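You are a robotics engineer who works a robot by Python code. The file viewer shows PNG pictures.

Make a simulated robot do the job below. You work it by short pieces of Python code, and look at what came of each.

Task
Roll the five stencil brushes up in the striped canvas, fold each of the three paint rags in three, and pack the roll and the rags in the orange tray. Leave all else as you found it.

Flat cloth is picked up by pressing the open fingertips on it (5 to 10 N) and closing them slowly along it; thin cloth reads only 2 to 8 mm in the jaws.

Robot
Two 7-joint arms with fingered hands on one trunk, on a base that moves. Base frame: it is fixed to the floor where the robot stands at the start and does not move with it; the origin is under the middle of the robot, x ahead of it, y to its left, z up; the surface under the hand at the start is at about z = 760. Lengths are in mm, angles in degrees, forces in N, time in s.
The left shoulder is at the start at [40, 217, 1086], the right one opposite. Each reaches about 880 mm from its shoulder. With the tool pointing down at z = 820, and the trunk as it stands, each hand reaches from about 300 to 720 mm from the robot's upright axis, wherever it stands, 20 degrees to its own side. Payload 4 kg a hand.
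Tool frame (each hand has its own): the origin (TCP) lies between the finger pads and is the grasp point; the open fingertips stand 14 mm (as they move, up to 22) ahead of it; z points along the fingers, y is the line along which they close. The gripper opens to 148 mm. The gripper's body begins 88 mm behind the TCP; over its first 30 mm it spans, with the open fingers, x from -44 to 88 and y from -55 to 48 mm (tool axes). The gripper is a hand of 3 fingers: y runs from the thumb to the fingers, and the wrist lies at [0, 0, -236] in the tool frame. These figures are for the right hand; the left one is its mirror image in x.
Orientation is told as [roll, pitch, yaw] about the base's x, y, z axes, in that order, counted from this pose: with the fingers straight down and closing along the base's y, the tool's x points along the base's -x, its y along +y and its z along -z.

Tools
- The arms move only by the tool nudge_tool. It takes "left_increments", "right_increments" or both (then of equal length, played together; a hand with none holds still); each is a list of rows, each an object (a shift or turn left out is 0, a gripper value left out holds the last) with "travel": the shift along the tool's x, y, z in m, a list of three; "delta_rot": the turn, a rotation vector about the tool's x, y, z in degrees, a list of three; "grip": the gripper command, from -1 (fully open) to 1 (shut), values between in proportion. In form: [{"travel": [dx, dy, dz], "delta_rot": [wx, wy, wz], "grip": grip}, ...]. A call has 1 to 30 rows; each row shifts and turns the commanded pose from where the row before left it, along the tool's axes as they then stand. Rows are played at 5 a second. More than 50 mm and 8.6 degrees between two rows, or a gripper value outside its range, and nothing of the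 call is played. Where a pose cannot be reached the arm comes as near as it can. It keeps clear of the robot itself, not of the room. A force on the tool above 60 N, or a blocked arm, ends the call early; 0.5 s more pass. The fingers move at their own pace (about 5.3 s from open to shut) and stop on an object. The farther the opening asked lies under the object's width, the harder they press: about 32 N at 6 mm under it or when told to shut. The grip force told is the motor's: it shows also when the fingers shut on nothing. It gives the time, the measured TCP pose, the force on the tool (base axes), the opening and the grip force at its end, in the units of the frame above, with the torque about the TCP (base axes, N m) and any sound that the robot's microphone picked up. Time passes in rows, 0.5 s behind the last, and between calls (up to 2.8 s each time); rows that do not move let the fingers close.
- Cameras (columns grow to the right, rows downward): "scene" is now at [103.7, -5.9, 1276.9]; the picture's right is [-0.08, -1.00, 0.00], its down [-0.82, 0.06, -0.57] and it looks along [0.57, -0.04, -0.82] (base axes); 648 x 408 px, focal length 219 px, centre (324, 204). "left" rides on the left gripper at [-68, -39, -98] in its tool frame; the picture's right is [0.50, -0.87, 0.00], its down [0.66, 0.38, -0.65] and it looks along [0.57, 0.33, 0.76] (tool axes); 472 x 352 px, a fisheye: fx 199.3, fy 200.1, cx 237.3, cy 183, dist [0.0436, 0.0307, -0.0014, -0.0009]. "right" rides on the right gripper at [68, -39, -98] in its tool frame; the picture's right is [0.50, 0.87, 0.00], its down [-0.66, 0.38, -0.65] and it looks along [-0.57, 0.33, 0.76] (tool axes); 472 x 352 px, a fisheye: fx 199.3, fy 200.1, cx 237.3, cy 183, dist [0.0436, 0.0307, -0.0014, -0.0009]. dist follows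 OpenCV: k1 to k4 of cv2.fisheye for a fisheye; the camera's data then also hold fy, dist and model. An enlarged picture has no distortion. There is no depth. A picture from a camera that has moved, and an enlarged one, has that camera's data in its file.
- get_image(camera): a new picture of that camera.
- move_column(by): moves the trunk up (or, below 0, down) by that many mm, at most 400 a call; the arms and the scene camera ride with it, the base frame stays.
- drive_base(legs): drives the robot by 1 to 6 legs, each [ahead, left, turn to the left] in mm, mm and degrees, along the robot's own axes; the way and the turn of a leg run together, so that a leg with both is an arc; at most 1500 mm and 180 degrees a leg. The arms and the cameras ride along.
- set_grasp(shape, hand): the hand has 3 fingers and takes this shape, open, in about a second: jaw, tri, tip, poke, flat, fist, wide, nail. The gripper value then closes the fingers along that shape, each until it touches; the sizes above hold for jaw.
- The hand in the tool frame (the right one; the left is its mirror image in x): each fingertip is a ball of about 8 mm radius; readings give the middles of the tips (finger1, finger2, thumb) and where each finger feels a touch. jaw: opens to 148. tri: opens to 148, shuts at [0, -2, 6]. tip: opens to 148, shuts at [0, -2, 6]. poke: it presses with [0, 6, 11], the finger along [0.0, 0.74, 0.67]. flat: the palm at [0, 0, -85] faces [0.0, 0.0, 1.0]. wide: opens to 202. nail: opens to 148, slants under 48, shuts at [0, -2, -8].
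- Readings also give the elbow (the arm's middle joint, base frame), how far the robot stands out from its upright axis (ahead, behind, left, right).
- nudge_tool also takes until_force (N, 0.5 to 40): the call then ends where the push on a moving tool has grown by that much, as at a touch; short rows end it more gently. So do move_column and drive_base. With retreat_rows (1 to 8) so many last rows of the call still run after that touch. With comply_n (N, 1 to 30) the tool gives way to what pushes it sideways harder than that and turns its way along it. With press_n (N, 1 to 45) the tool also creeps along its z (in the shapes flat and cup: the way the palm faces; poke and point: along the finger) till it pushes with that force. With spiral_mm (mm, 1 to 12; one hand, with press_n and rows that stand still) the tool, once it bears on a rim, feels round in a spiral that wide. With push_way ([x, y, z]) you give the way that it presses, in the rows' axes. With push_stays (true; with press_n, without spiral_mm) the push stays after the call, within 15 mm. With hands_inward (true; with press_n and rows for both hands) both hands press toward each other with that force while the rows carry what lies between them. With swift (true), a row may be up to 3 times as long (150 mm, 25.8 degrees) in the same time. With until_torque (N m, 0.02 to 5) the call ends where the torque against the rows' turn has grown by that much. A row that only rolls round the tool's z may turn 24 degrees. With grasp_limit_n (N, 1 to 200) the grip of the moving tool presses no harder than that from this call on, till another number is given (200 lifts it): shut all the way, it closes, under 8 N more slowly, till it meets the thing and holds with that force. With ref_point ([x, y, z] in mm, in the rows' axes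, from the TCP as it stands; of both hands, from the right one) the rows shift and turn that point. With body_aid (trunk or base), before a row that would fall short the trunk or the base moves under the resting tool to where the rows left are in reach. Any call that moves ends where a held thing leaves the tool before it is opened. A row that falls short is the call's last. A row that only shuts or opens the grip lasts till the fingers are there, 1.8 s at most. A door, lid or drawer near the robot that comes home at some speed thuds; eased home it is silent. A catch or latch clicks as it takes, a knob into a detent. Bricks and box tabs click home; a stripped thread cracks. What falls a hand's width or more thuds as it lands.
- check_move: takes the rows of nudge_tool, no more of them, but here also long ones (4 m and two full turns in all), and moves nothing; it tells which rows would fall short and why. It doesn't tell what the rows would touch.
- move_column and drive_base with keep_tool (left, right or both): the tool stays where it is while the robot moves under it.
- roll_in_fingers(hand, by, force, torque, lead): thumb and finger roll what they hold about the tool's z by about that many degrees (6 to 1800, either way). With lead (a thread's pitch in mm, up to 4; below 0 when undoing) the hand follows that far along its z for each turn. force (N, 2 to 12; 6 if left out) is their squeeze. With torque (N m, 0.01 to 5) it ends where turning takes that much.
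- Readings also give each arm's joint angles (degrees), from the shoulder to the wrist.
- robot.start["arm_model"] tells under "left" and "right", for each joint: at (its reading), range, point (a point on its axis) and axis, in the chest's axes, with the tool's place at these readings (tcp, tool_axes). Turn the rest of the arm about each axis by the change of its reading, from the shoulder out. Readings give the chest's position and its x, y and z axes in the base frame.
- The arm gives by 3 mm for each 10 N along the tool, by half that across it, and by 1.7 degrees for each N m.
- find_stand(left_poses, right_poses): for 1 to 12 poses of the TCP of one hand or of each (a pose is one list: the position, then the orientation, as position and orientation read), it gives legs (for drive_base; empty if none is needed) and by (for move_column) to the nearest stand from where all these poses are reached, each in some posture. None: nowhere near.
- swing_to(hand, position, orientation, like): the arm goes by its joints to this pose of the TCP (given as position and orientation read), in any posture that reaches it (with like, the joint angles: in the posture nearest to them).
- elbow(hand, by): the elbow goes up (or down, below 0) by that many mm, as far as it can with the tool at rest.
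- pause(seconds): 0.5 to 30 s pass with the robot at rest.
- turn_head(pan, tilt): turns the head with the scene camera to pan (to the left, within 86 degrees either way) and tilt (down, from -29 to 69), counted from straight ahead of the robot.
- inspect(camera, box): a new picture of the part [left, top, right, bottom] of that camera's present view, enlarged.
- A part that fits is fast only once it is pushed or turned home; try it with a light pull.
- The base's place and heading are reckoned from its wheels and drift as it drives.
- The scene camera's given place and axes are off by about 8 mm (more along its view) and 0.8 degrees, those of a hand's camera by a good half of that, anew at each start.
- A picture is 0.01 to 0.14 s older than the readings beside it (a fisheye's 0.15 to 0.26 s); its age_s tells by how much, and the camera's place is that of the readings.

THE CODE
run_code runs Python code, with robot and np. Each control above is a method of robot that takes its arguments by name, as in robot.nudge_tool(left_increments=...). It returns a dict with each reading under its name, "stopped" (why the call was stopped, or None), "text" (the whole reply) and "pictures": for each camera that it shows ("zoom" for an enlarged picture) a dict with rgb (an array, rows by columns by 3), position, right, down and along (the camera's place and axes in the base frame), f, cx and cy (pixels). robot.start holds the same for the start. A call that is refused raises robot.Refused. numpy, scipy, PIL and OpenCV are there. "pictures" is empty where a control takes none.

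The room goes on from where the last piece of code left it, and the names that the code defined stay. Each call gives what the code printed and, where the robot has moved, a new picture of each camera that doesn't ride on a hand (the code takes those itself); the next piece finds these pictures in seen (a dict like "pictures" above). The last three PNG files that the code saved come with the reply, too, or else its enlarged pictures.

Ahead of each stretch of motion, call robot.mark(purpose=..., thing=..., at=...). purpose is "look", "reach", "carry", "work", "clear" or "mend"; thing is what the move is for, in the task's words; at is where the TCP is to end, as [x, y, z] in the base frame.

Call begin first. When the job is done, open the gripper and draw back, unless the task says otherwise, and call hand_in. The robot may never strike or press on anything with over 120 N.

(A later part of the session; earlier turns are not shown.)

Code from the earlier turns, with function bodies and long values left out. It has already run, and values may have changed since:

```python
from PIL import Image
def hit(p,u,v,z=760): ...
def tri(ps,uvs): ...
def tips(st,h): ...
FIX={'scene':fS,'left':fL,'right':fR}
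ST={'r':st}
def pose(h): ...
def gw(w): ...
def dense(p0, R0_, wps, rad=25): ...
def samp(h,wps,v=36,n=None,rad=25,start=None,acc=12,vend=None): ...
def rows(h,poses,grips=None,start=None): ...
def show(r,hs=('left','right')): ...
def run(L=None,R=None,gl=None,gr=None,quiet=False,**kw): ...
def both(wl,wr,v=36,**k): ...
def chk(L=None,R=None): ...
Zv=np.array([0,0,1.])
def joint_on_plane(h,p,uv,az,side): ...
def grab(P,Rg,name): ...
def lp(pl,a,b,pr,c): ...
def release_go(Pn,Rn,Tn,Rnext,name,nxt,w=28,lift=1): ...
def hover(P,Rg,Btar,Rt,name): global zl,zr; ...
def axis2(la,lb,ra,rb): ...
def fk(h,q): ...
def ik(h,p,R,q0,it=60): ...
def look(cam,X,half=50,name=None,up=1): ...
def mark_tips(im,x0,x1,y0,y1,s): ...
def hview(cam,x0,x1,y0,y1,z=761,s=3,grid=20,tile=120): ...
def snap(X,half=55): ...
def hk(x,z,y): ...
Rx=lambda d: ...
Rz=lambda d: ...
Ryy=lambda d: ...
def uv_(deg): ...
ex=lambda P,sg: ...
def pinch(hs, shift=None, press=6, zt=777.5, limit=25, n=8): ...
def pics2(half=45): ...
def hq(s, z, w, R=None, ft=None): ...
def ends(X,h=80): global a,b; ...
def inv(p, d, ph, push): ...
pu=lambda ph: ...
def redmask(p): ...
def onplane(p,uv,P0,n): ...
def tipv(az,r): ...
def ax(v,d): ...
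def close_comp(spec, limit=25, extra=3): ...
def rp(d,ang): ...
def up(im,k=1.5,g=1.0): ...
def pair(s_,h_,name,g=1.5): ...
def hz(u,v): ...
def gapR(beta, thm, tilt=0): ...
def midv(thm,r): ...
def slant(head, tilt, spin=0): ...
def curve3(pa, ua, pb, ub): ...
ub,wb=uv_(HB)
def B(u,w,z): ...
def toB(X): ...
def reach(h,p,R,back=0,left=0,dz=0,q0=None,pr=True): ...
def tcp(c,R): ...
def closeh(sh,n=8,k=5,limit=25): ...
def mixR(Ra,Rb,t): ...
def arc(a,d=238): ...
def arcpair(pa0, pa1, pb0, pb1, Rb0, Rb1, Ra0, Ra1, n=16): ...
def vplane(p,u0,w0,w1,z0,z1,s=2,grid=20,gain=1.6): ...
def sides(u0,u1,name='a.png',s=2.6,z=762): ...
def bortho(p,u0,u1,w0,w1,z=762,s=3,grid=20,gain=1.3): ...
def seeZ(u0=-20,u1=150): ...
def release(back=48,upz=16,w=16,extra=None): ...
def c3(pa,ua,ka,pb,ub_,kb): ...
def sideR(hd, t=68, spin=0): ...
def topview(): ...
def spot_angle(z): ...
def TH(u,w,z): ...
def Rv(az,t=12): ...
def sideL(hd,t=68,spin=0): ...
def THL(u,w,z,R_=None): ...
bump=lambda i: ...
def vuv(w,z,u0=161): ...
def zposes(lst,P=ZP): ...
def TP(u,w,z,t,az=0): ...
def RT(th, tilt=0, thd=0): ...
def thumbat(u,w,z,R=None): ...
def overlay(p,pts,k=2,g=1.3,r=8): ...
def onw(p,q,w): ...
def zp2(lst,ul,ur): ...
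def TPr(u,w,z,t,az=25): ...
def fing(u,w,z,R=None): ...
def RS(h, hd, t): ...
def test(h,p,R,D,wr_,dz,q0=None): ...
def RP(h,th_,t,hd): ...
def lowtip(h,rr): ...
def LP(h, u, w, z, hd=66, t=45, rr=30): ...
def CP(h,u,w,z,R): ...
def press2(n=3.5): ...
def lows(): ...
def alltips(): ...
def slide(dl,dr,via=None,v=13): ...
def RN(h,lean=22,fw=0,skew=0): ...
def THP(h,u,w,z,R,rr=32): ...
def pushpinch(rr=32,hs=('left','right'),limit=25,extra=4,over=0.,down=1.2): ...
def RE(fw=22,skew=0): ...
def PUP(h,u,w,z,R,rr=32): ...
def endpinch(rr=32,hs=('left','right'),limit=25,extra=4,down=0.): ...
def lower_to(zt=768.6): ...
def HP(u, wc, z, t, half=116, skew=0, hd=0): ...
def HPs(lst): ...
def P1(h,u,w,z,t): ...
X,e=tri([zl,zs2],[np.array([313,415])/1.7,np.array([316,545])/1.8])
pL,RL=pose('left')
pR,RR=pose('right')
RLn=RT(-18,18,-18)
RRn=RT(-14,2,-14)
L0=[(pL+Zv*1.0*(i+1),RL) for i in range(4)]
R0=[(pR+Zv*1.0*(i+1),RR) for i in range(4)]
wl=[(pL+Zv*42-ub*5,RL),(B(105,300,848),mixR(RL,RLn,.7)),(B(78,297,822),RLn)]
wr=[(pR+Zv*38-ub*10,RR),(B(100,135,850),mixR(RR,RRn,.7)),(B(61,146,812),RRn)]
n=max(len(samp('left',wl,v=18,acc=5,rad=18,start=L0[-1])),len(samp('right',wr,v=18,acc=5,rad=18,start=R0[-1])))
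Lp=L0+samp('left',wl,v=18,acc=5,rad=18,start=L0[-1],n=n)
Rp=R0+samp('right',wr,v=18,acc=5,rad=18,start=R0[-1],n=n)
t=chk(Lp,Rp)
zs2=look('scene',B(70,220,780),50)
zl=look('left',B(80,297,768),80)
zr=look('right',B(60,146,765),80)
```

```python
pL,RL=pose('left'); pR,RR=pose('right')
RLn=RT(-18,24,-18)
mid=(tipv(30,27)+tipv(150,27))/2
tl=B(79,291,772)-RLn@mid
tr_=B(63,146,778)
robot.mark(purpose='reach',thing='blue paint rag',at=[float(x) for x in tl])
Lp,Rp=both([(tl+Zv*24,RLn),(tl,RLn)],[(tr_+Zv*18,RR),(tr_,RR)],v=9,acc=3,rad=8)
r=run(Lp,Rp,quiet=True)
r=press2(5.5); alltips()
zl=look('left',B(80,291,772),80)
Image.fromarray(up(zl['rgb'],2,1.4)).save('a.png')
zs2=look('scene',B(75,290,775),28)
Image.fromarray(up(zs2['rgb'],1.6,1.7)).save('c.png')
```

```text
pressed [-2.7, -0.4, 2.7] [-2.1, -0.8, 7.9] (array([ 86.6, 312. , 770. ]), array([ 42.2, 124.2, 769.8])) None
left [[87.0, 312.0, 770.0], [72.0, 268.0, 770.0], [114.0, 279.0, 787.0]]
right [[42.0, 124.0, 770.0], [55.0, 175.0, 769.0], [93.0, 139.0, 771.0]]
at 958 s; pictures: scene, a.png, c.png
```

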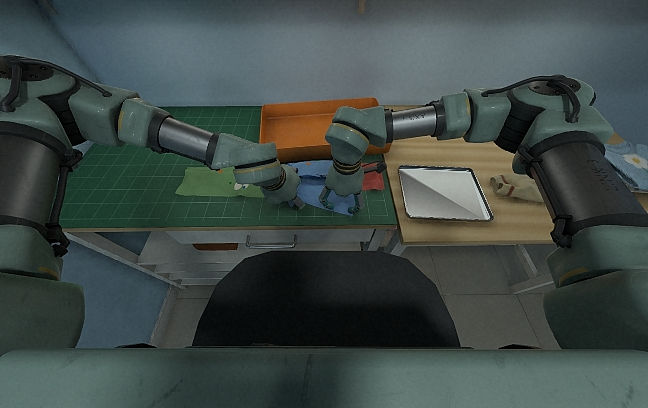

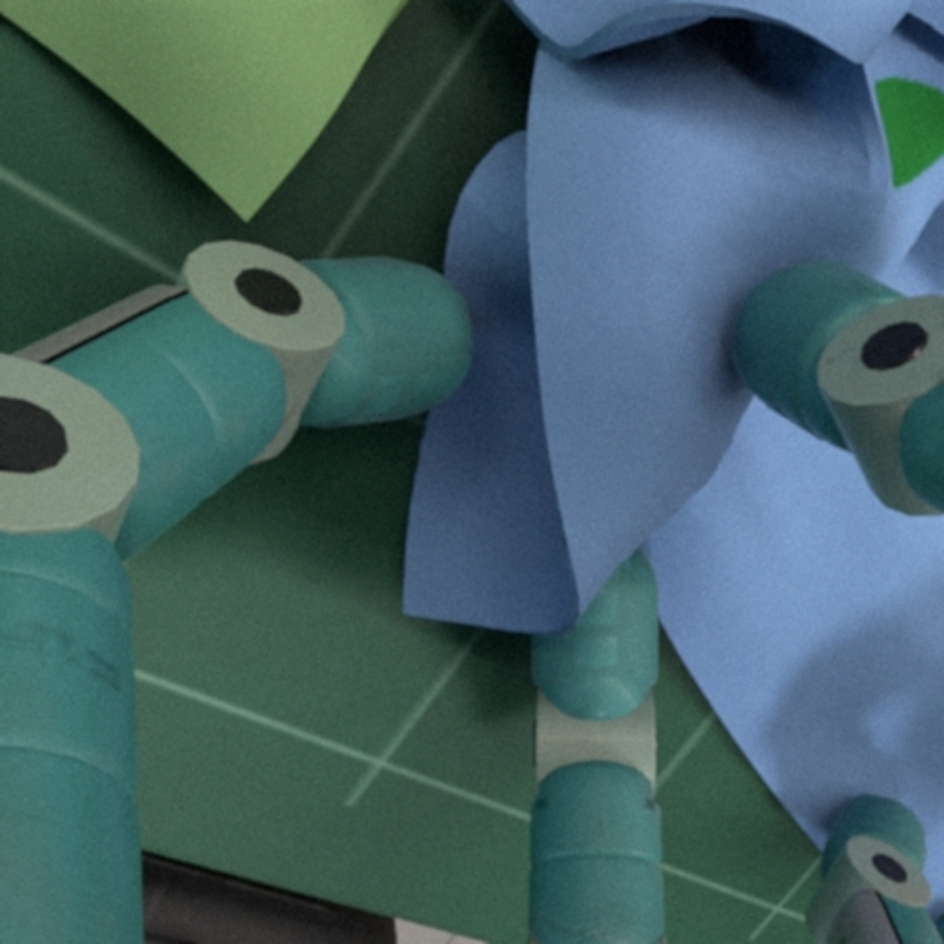

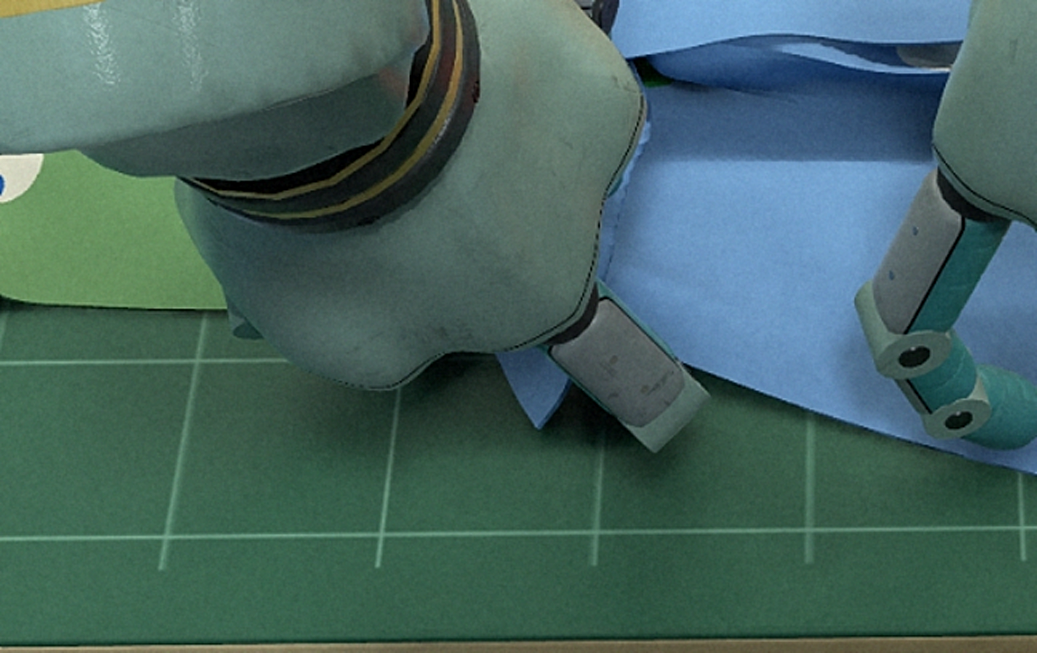

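```python
robot.mark(purpose='work',thing='blue paint rag',at=[float(x) for x in pose('left')[0]])
r=closeh({'left':-3.2*Zv-4*ub,'right':np.zeros(3)},n=11,k=7); alltips()
zl=look('left',B(85,290,775),80); zr=look('right',B(63,146,772),80)
Image.fromarray(np.hstack([up(zl['rgb'],1.7,1.4),up(zr['rgb'],1.7,1.4)])).save('a.png')
zs2=look('scene',B(70,220,780),40)
Image.fromarray(up(zs2['rgb'],1.8,1.7)).save('c.png')
```

```text
left [341.1, 535.6, 778.2] [-24.3, -0.3, 80.3] F [-0.3, 1.3, 3.2] w 1.8 gf 24.5 tips [[-5.5, 2.4, 7.2], [8.4, 1.6, 5.8], [0.2, -10.6, 4.9]]
right [339.0, 392.4, 773.4] [-1.9, 0.2, 84.5] F [-0.3, -1.1, 1.7] w 10.8 gf 25.4 tips [[14.5, 8.2, 1.9], [-14.0, 9.1, 2.5], [-0.1, 5.3, 0.2]]
 t 961.9 stopped None {'left_mean force': [-0.25, 1.06, 3.07], 'left_touch': [[-1.9, 6.2, 16.4], None, None], 'right_mean force': [-0.33, -1.04, 1.29], "left joints allow a turn about the tool's z of": [270.0, -130.0], "right joints allow a turn about the tool's z of": [130.0, -250.0]}
left [[89.0, 292.0, 771.0], [85.0, 279.0, 772.0], [98.0, 283.0, 778.0]]
right [[52.0, 134.0, 771.0], [58.0, 161.0, 771.0], [59.0, 147.0, 773.0]]
at 962 s; pictures: scene, a.png, c.png
```

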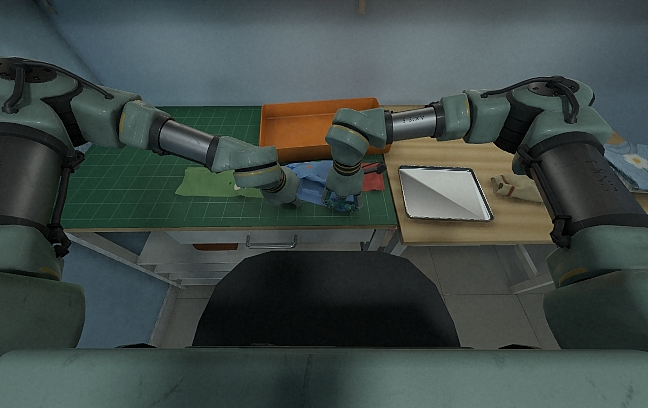

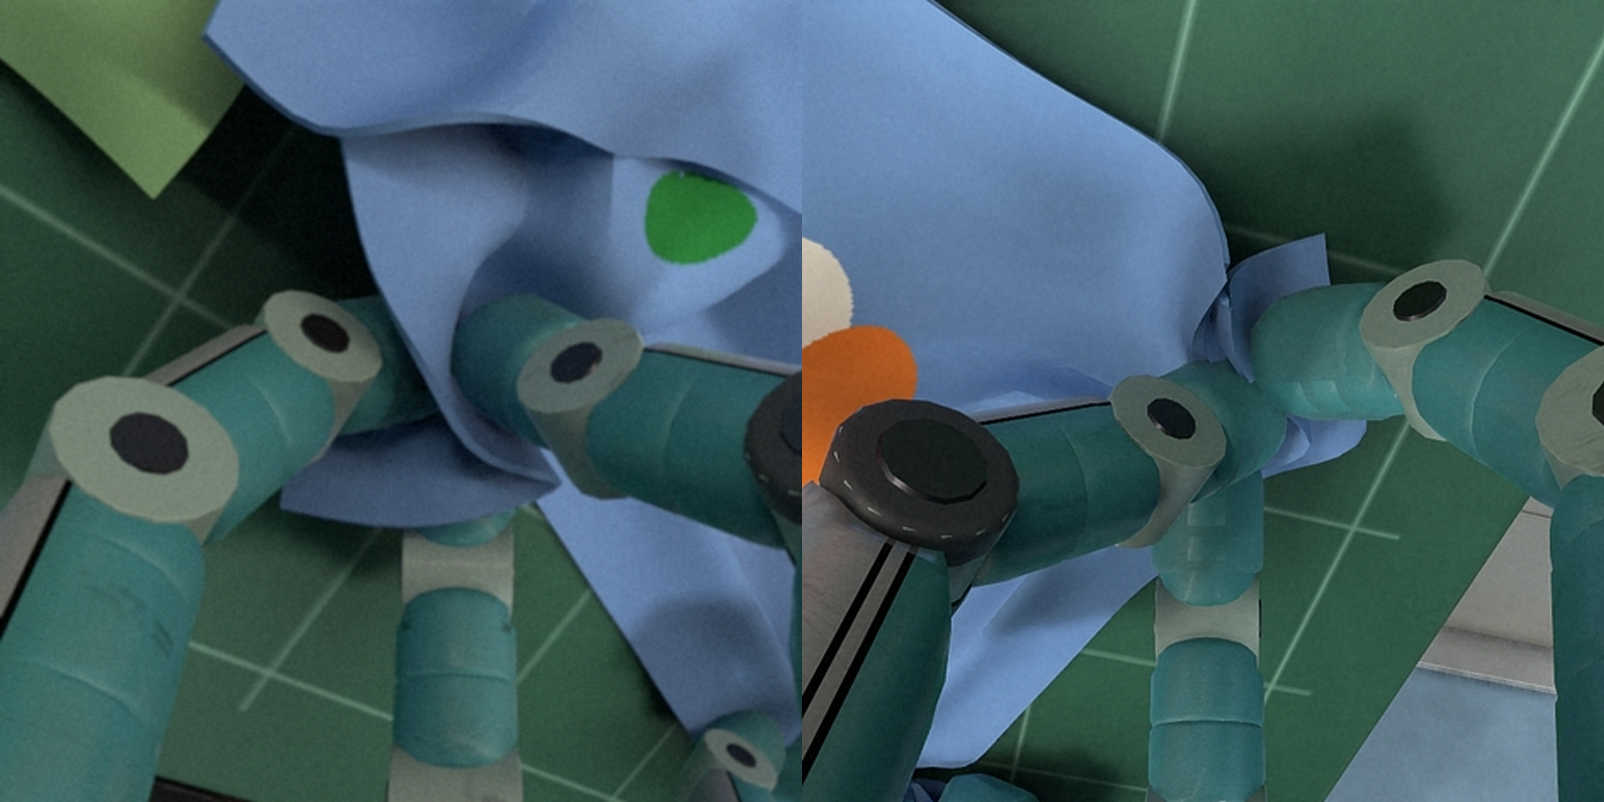

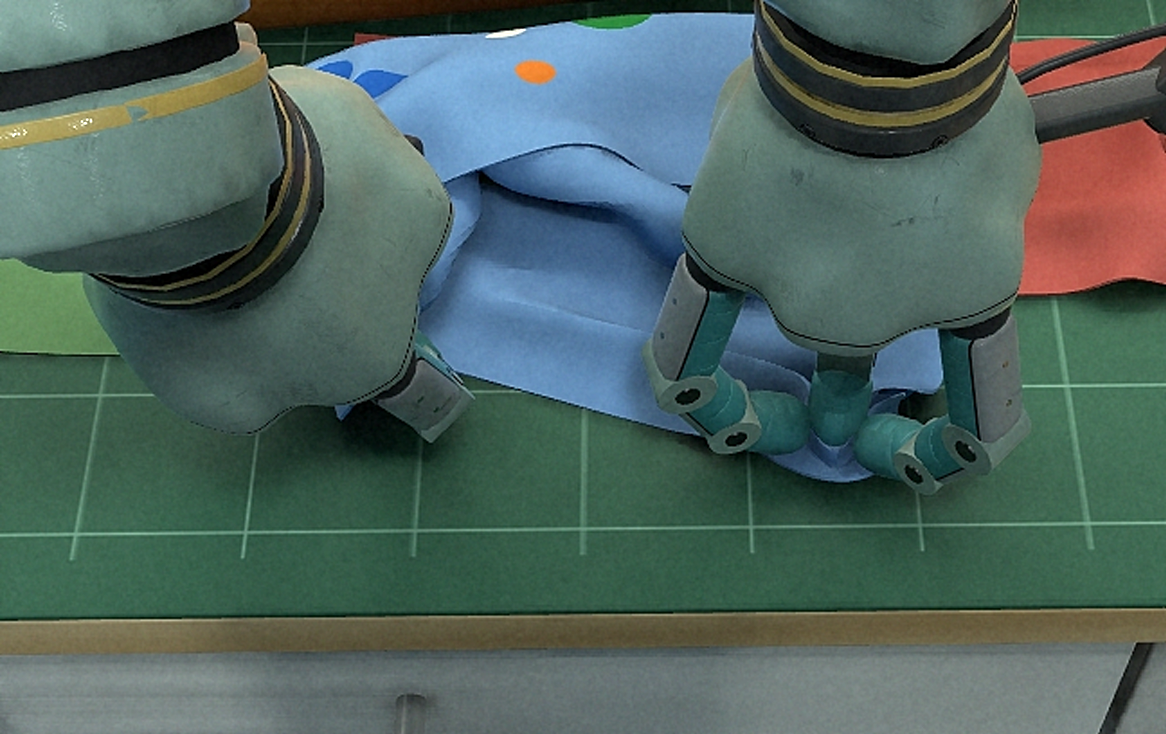

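```python
pL,RL=pose('left'); pR,RR=pose('right')
Rn=RT(0,22,0)
robot.mark(purpose='carry',thing='blue paint rag',at=[float(x) for x in B(110,295,930)])
wl=[(pL+Zv*30,RL),(B(110,298,930),Rn)]; wr=[(pR+Zv*30,RR),(B(105,102,930),Rn)]
Lp,Rp=both(wl,wr,v=16,acc=4,rad=20)
t=chk(Lp,Rp)
if 'every row' in t:
    r=run(Lp,Rp); alltips()
zs2=look('scene',B(110,200,860),55)
Image.fromarray(up(zs2['rgb'],1.8,1.7)).save('c.png')
zl=look('left',B(112,298,920),100); zr=look('right',B(107,102,920),100)
Image.fromarray(np.hstack([up(zl['rgb'],1.6,1.4),up(zr['rgb'],1.6,1.4)])).save('a.png')
```

```text
every row is in reach
left fingertips at the last pose, as now bent (base frame): [[361.0, 555.0, 920.0], [364.0, 542.0, 921.0], [373.0, 551.0, 927.0]]
right fingertips at the last pose, as now bent (base frame): [[380.0, 340.0, 924.0], [376.0, 367.0, 924.0], [382.0, 354.0, 927.0]]
left [362.1, 549.4, 928.2] [-22.0, 0.2, 98.2] F [-0.7, -0.5, -2.6] w 1.8 gf 25.4 tips [[-5.2, 2.1, 7.2], [7.9, 3.5, 5.7], [0.2, -10.6, 4.9]]
right [385.6, 354.4, 929.5] [-22.0, -0.3, 98.1] F [-0.3, -1.0, 0.3] w 8.8 gf 25.2 tips [[14.8, 8.5, 2.8], [-13.8, 9.8, 4.0], [-0.4, 5.9, 2.1]]
 t 965.5 stopped None {"left joints allow a turn about the tool's z of": [250.0, -140.0], "right joints allow a turn about the tool's z of": [140.0, -250.0]}
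left [[110.0, 303.0, 921.0], [108.0, 290.0, 922.0], [121.0, 297.0, 928.0]]
right [[98.0, 87.0, 924.0], [97.0, 115.0, 922.0], [100.0, 102.0, 925.0]]
at 966 s; pictures: scene, c.png, a.png
```

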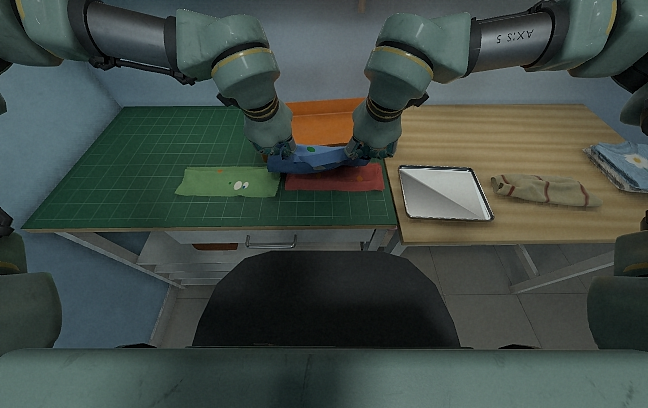

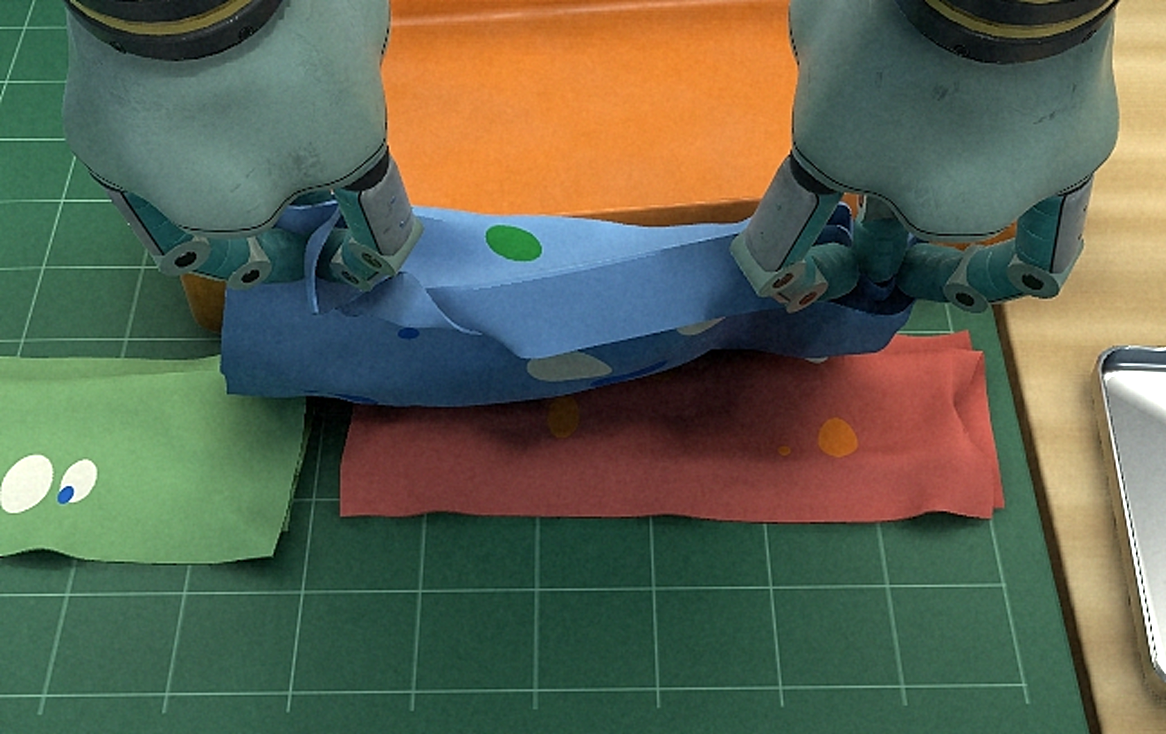

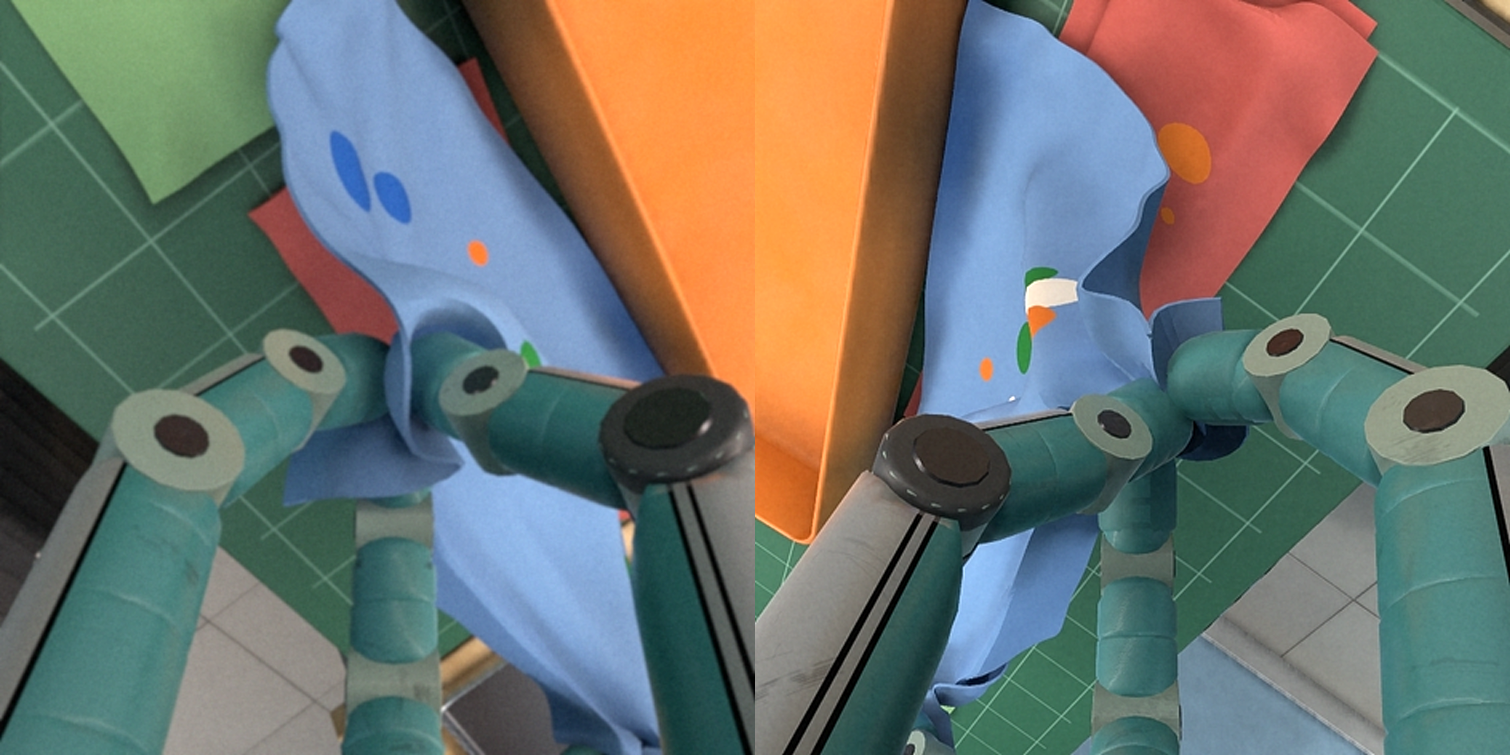

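```python
pL,RL=pose('left'); pR,RR=pose('right')
wl,wr=HPs([(140,200,1020,38,102),(165,200,1100,55,104)])
robot.mark(purpose='carry',thing='blue paint rag',at=[float(x) for x in wl[-1][0]])
Lp,Rp=both(wl,wr,v=20,acc=5,rad=30)
t=chk(Lp,Rp)
if 'every row' in t:
    r=run(Lp,Rp); alltips()
zs2=look('scene',B(170,200,960),75)
Image.fromarray(up(zs2['rgb'],1.8,1.7)).save('c.png')
Image.fromarray(vplane(zs2,175,20,380,780,1130,s=2.8,gain=1.8)).save('b.png')
pl_=FIX['left'](robot.get_image(camera='left')['pictures']['left']); pr_=FIX['right'](robot.get_image(camera='right')['pictures']['right'])
Image.fromarray(np.hstack([up(pl_['rgb'],1.7,1.3),up(pr_['rgb'],1.7,1.3)])).save('a.png')
```

```text
every row is in reach
left fingertips at the last pose, as now bent (base frame): [[415.0, 569.0, 1096.0], [416.0, 556.0, 1097.0], [422.0, 565.0, 1108.0]]
right fingertips at the last pose, as now bent (base frame): [[441.0, 343.0, 1095.0], [436.0, 371.0, 1095.0], [439.0, 357.0, 1098.0]]
left [411.8, 563.1, 1102.8] [-54.6, 0.0, 98.7] F [-2.1, -2.7, -3.7] w 1.8 gf 25.0 tips [[-5.2, 2.1, 7.2], [7.9, 3.5, 5.7], [0.2, -10.6, 4.9]]
right [441.3, 357.5, 1103.7] [-55.1, 0.0, 98.4] F [0.6, -3.1, 2.3] w 8.8 gf 25.1 tips [[14.1, 9.2, 1.9], [-13.8, 9.8, 4.0], [0.1, 5.2, 1.7]]
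 t 969.7 stopped None {"left joints allow a turn about the tool's z of": [280.0, -120.0], "right joints allow a turn about the tool's z of": [120.0, -280.0]}
left [[165.0, 309.0, 1097.0], [163.0, 296.0, 1097.0], [171.0, 304.0, 1109.0]]
right [[156.0, 82.0, 1095.0], [158.0, 110.0, 1093.0], [158.0, 96.0, 1098.0]]
at 971 s; pictures: scene, c.png, b.png, a.png
```

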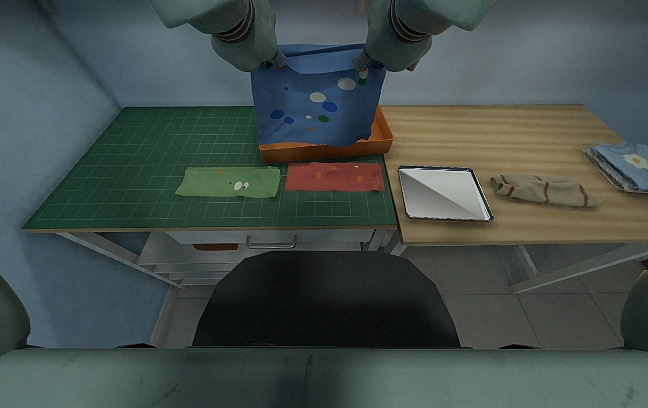

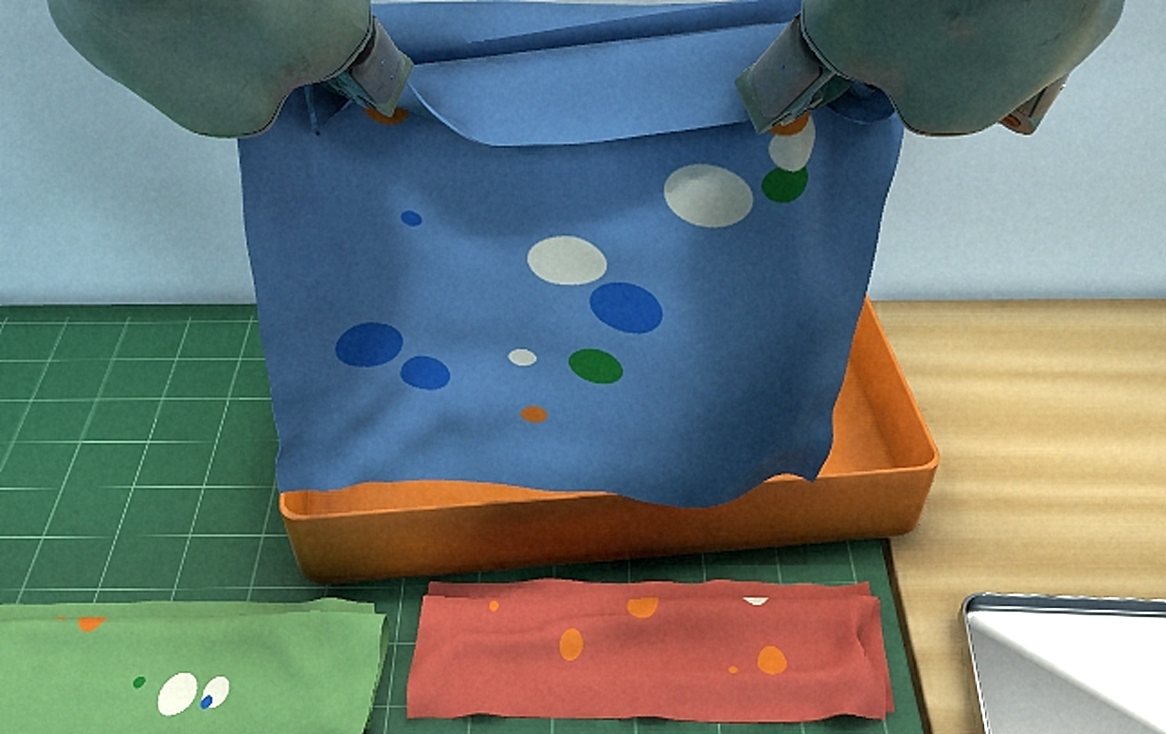

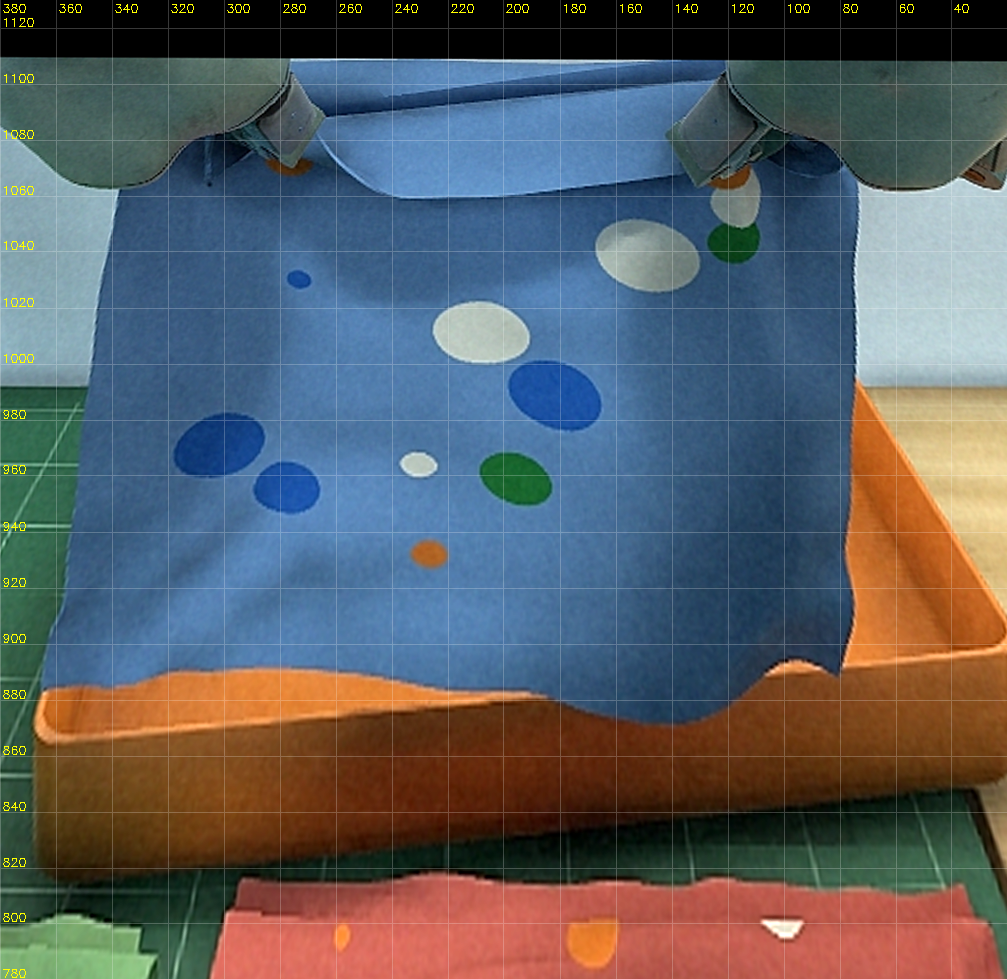

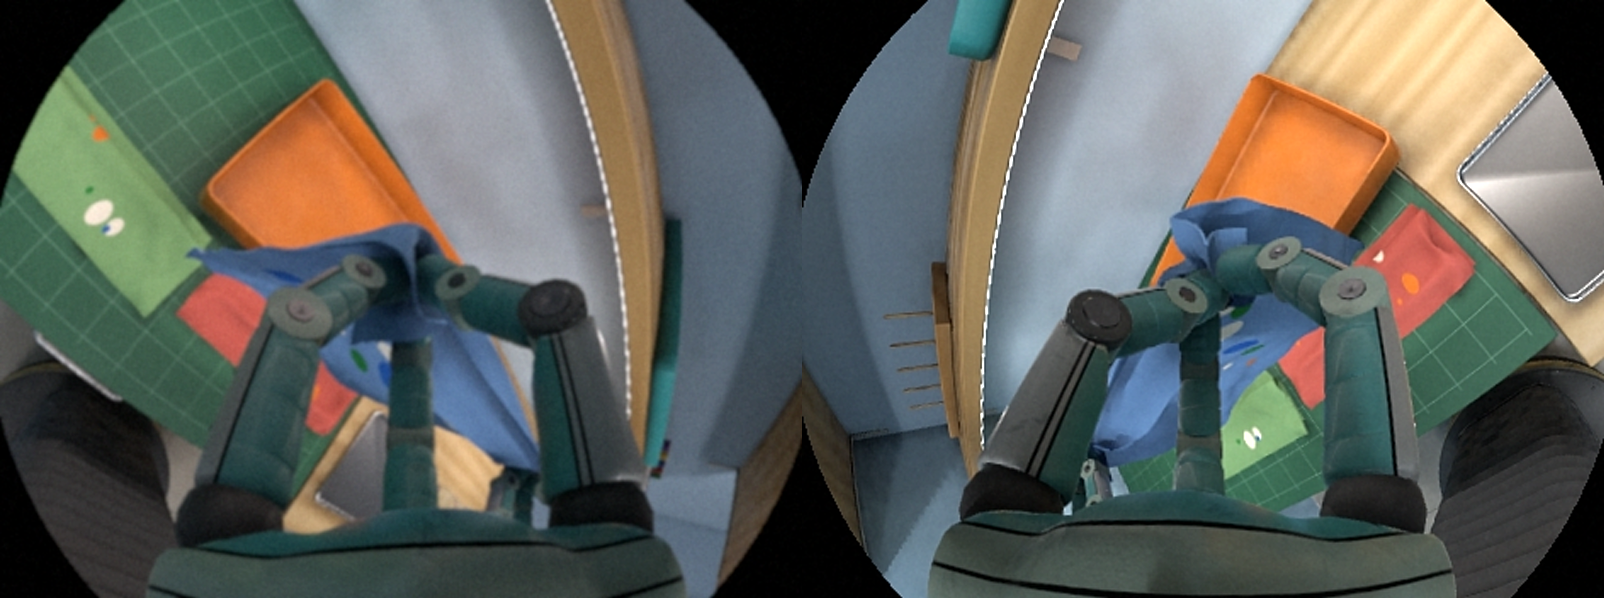

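```python
X,e=tri([pl_,zs2],[np.array([189,254])/1.7,np.array([280,491])/1.8]); print('BL',toB(X).round(),e)
X,e=tri([pr_,zs2],[np.array([1360-802,240])/1.7,np.array([815,480])/1.8]); print('BR',toB(X).round(),e)
zl=look('left',B(175,300,1060),120); zr=look('right',B(175,100,1060),120)
Image.fromarray(np.hstack([up(zl['rgb'],1.7,1.5),up(zr['rgb'],1.7,1.5)])).save('a.png')
zs3=look('scene',B(170,200,1085),45)
Image.fromarray(up(zs3['rgb'],1.8,1.8)).save('c.png')
print(ST['r']['text'])
```

```text
BL [153. 355. 904.] [array([-1.1, -0.4]), array([ 1.5, -0.7])]
BR [204.  76. 868.] [array([ 2.3, -0.7]), array([-3.4, -2.1])]
time_s: 969.7
left_position: [411.8, 563.1, 1102.8]
left_orientation: [-54.6, 0.0, 98.7]
left_contact_force: [-2.1, -2.7, -3.7]
left_wrist_torque: [0.27, -0.65, 0.23]
left_width: 1.8
left_gripper_force: 25.0
left_shape: jaw
left_fingertips: [[-5.2, 2.1, 7.2], [7.9, 3.5, 5.7], [0.2, -10.6, 4.9]]
left_joint angles: [130.1, 31.0, -106.4, 125.7, -143.2, 95.0, 70.8]
left_elbow: [134.0, 795.0, 1292.0]
right_position: [441.3, 357.5, 1103.7]
right_orientation: [-55.1, 0.0, 98.4]
right_contact_force: [0.6, -3.1, 2.3]
right_wrist_torque: [0.28, 0.47, 0.55]
right_width: 8.8
right_gripper_force: 25.1
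right_shape: jaw
right_fingertips: [[14.1, 9.2, 1.9], [-13.8, 9.8, 4.0], [0.1, 5.2, 1.7]]
right_joint angles: [126.2, 29.8, -101.4, 124.9, -146.4, 99.3, 67.6]
right_elbow: [252.0, 52.0, 1278.0]
left joints allow a turn about the tool's z of: [280.0, -120.0]
right joints allow a turn about the tool's z of: [120.0, -280.0]
trunk travel left (down, up): [-257.0, 249.0]
robot x, y, heading: [-106.7, 380.5, 8.1]
stands out: [560.0, 280.0, 450.0, 440.0]
chest position: [-102.8, 379.1, 1086.6]
chest axes: [[0.9906, 0.1366, -0.0041], [-0.1366, 0.9906, 0.0], [0.004, 0.0006, 1.0]]
head pan, tilt: [-0.1, 56.0]
at 971 s; pictures: a.png, c.png
```

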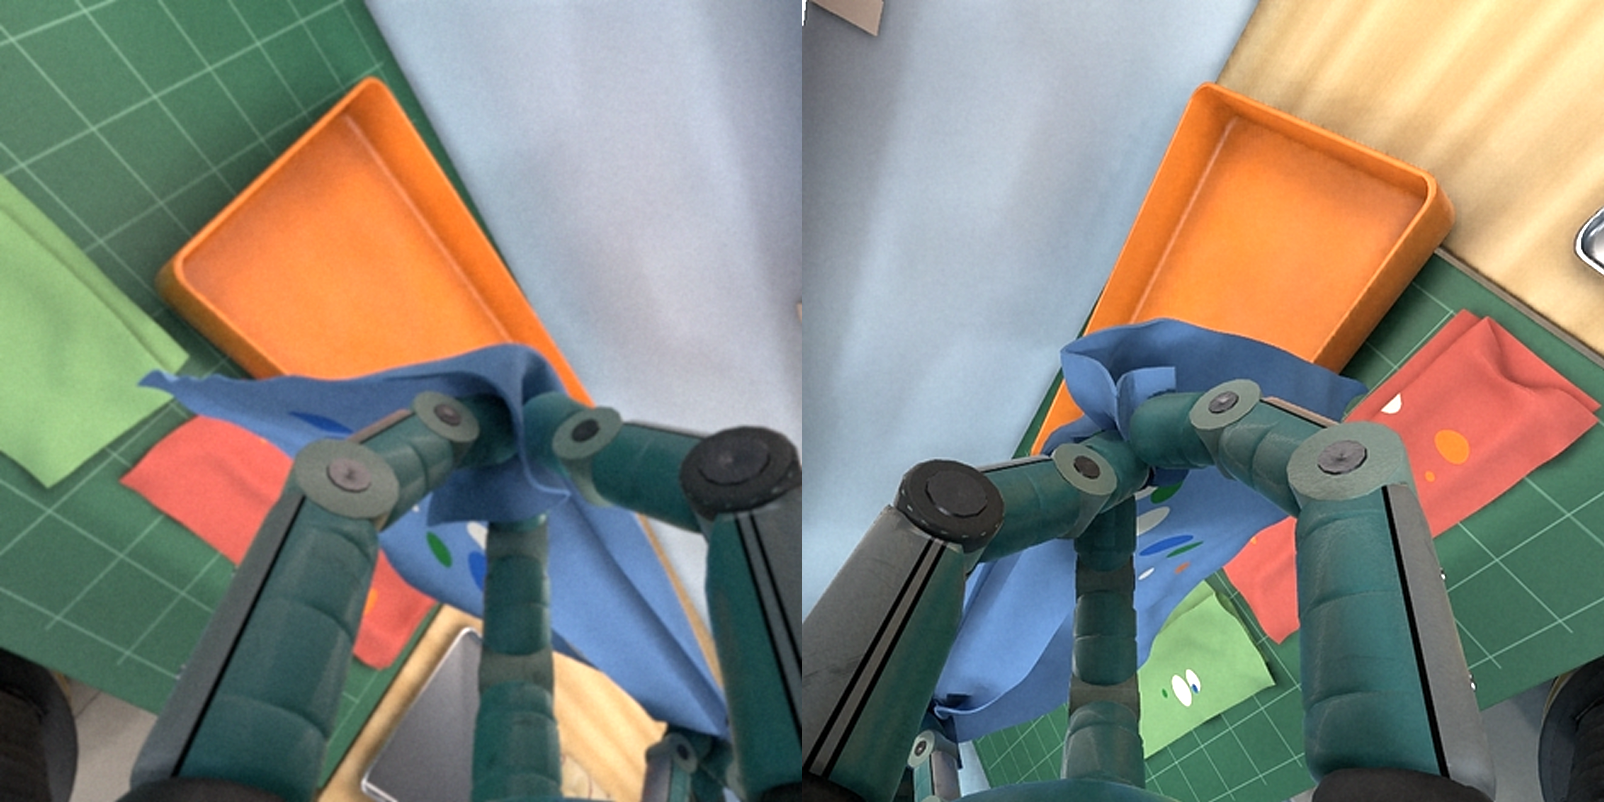

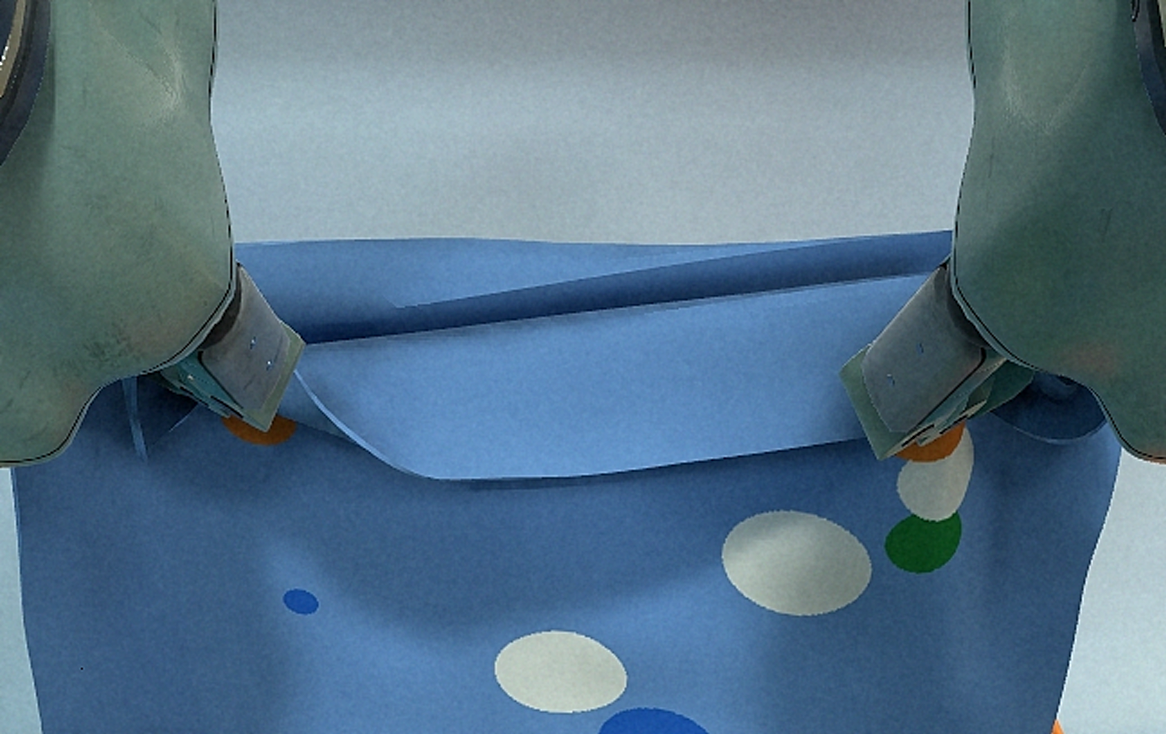

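```python
def handpts(h,p,R):
    sx=1 if h=='right' else -1
    P=[]
    for az in (-90,30,150):
        for rr_,zz in ((16,6),(45,-20),(68,-45),(55,-88)):
            P.append([rr_*np.cos(np.radians(az)),rr_*np.sin(np.radians(az)),zz])
    for az in range(0,360,30):
        for rr_,zz in ((50,-100),(50,-140),(50,-190),(60,-236),(60,-280)):
            P.append([rr_*np.cos(np.radians(az)),rr_*np.sin(np.radians(az)),zz])
    for dx in (-22,22):
        for dy in (-22,22):
            for dz in (-35,10): P.append([sx*68+dx,-39+dy,-98+dz])
    return np.array([toB(p+R@np.array(x)) for x in P])
def shelfgap(h,poses):
    g=1e9
    for p,R in poses:
        X=handpts(h,p,R); d=np.hypot(np.maximum(295-X[:,0],0),np.maximum(1146-X[:,2],0)); g=min(g,d.min())
    return round(g)
BZ=dict(uc=450,sk=4.5,hl=213,hr=231,half=103,wc=200)
def bz(lst,P=BZ):
    wl=[];wr=[]
    for du,d,t in lst:
        a,b=HP(P['uc']+du,P['wc'],769-d,t,P['half'],P['sk'])
        wl.append((a[0]+Zv*P['hl'],a[1])); wr.append((b[0]+Zv*P['hr'],b[1]))
    return wl,wr
app=[(-200,-88,70),(-160,-80,76),(-115,-32,77),(-60,-18,76),(0,-14,74),(0,-4,73)]
leg1=[(-3,4,72),(-23,15,70),(-56,36,66),(-100,58,60),(-138,87,55)]
leg2=[(-102,87,55),(-79,95,53),(-8,180,47)]
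for nm,l in (('app',app),('leg1',leg1),('leg2',leg2)):
    wl,wr=bz(l)
    print(nm,[shelfgap('left',[x]) for x in wl],[shelfgap('right',[x]) for x in wr])
wl,wr=bz(app+leg1+leg2)
t=chk(wl,wr)
for x,y in list(zip(wl,wr))[4:5]+list(zip(wl,wr))[-1:]:
    reach('left',*x); reach('right',*y)
```

```text
app [67, 44, 54, 64, 53, 60] [46, 20, 36, 36, 32, 38]
leg1 [65, 74, 89, 110, 142] [43, 54, 70, 84, 113]
leg2 [127, 110, 109] [104, 87, 88]
left hand would fall short: row 2, 3, 4 (row 2: joint 3, 5 at its end (1 is at the shoulder); short by 18.0 mm and 3.0 degrees; another posture of the arm reaches the last pose; with body_aid the robot looks for a place from which the rows are in reach)
right hand would fall short: row 2, 3, 4, 5, 6 (row 2: joint 3, 5 at its end (1 is at the shoulder); short by 30.0 mm and 5.0 degrees; another posture of the arm reaches the last pose; with body_aid the robot looks for a place from which the rows are in reach)
left fingertips at the last pose, as now bent (base frame): [[681.0, 606.0, 800.0], [683.0, 593.0, 801.0], [689.0, 603.0, 811.0]]
right fingertips at the last pose, as now bent (base frame): [[723.0, 385.0, 817.0], [717.0, 412.0, 816.0], [722.0, 399.0, 820.0]]
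left [436. 302. 998.] err 0.0 0.0 q [ 111.    6. -142.   70. -161.   51.  108.] elbow(chest) [384. 234. 112.]
right [ 452.   97. 1016.] err 0.5 0.3 q [ 110.    8. -139.   64. -161.   36.  107.] elbow(chest) [ 385. -247.  107.]
left [430. 302. 806.] err 0.0 0.0 q [  84.    7. -106.   43. -139.   51.   52.] elbow(chest) [398. 232. -45.]
right [446.  97. 824.] err 0.1 0.0 q [  82.    5.  -95.   34. -131.   46.   28.] elbow(chest) [ 398. -217.  -53.]
at 971 s; pictures: scene
```

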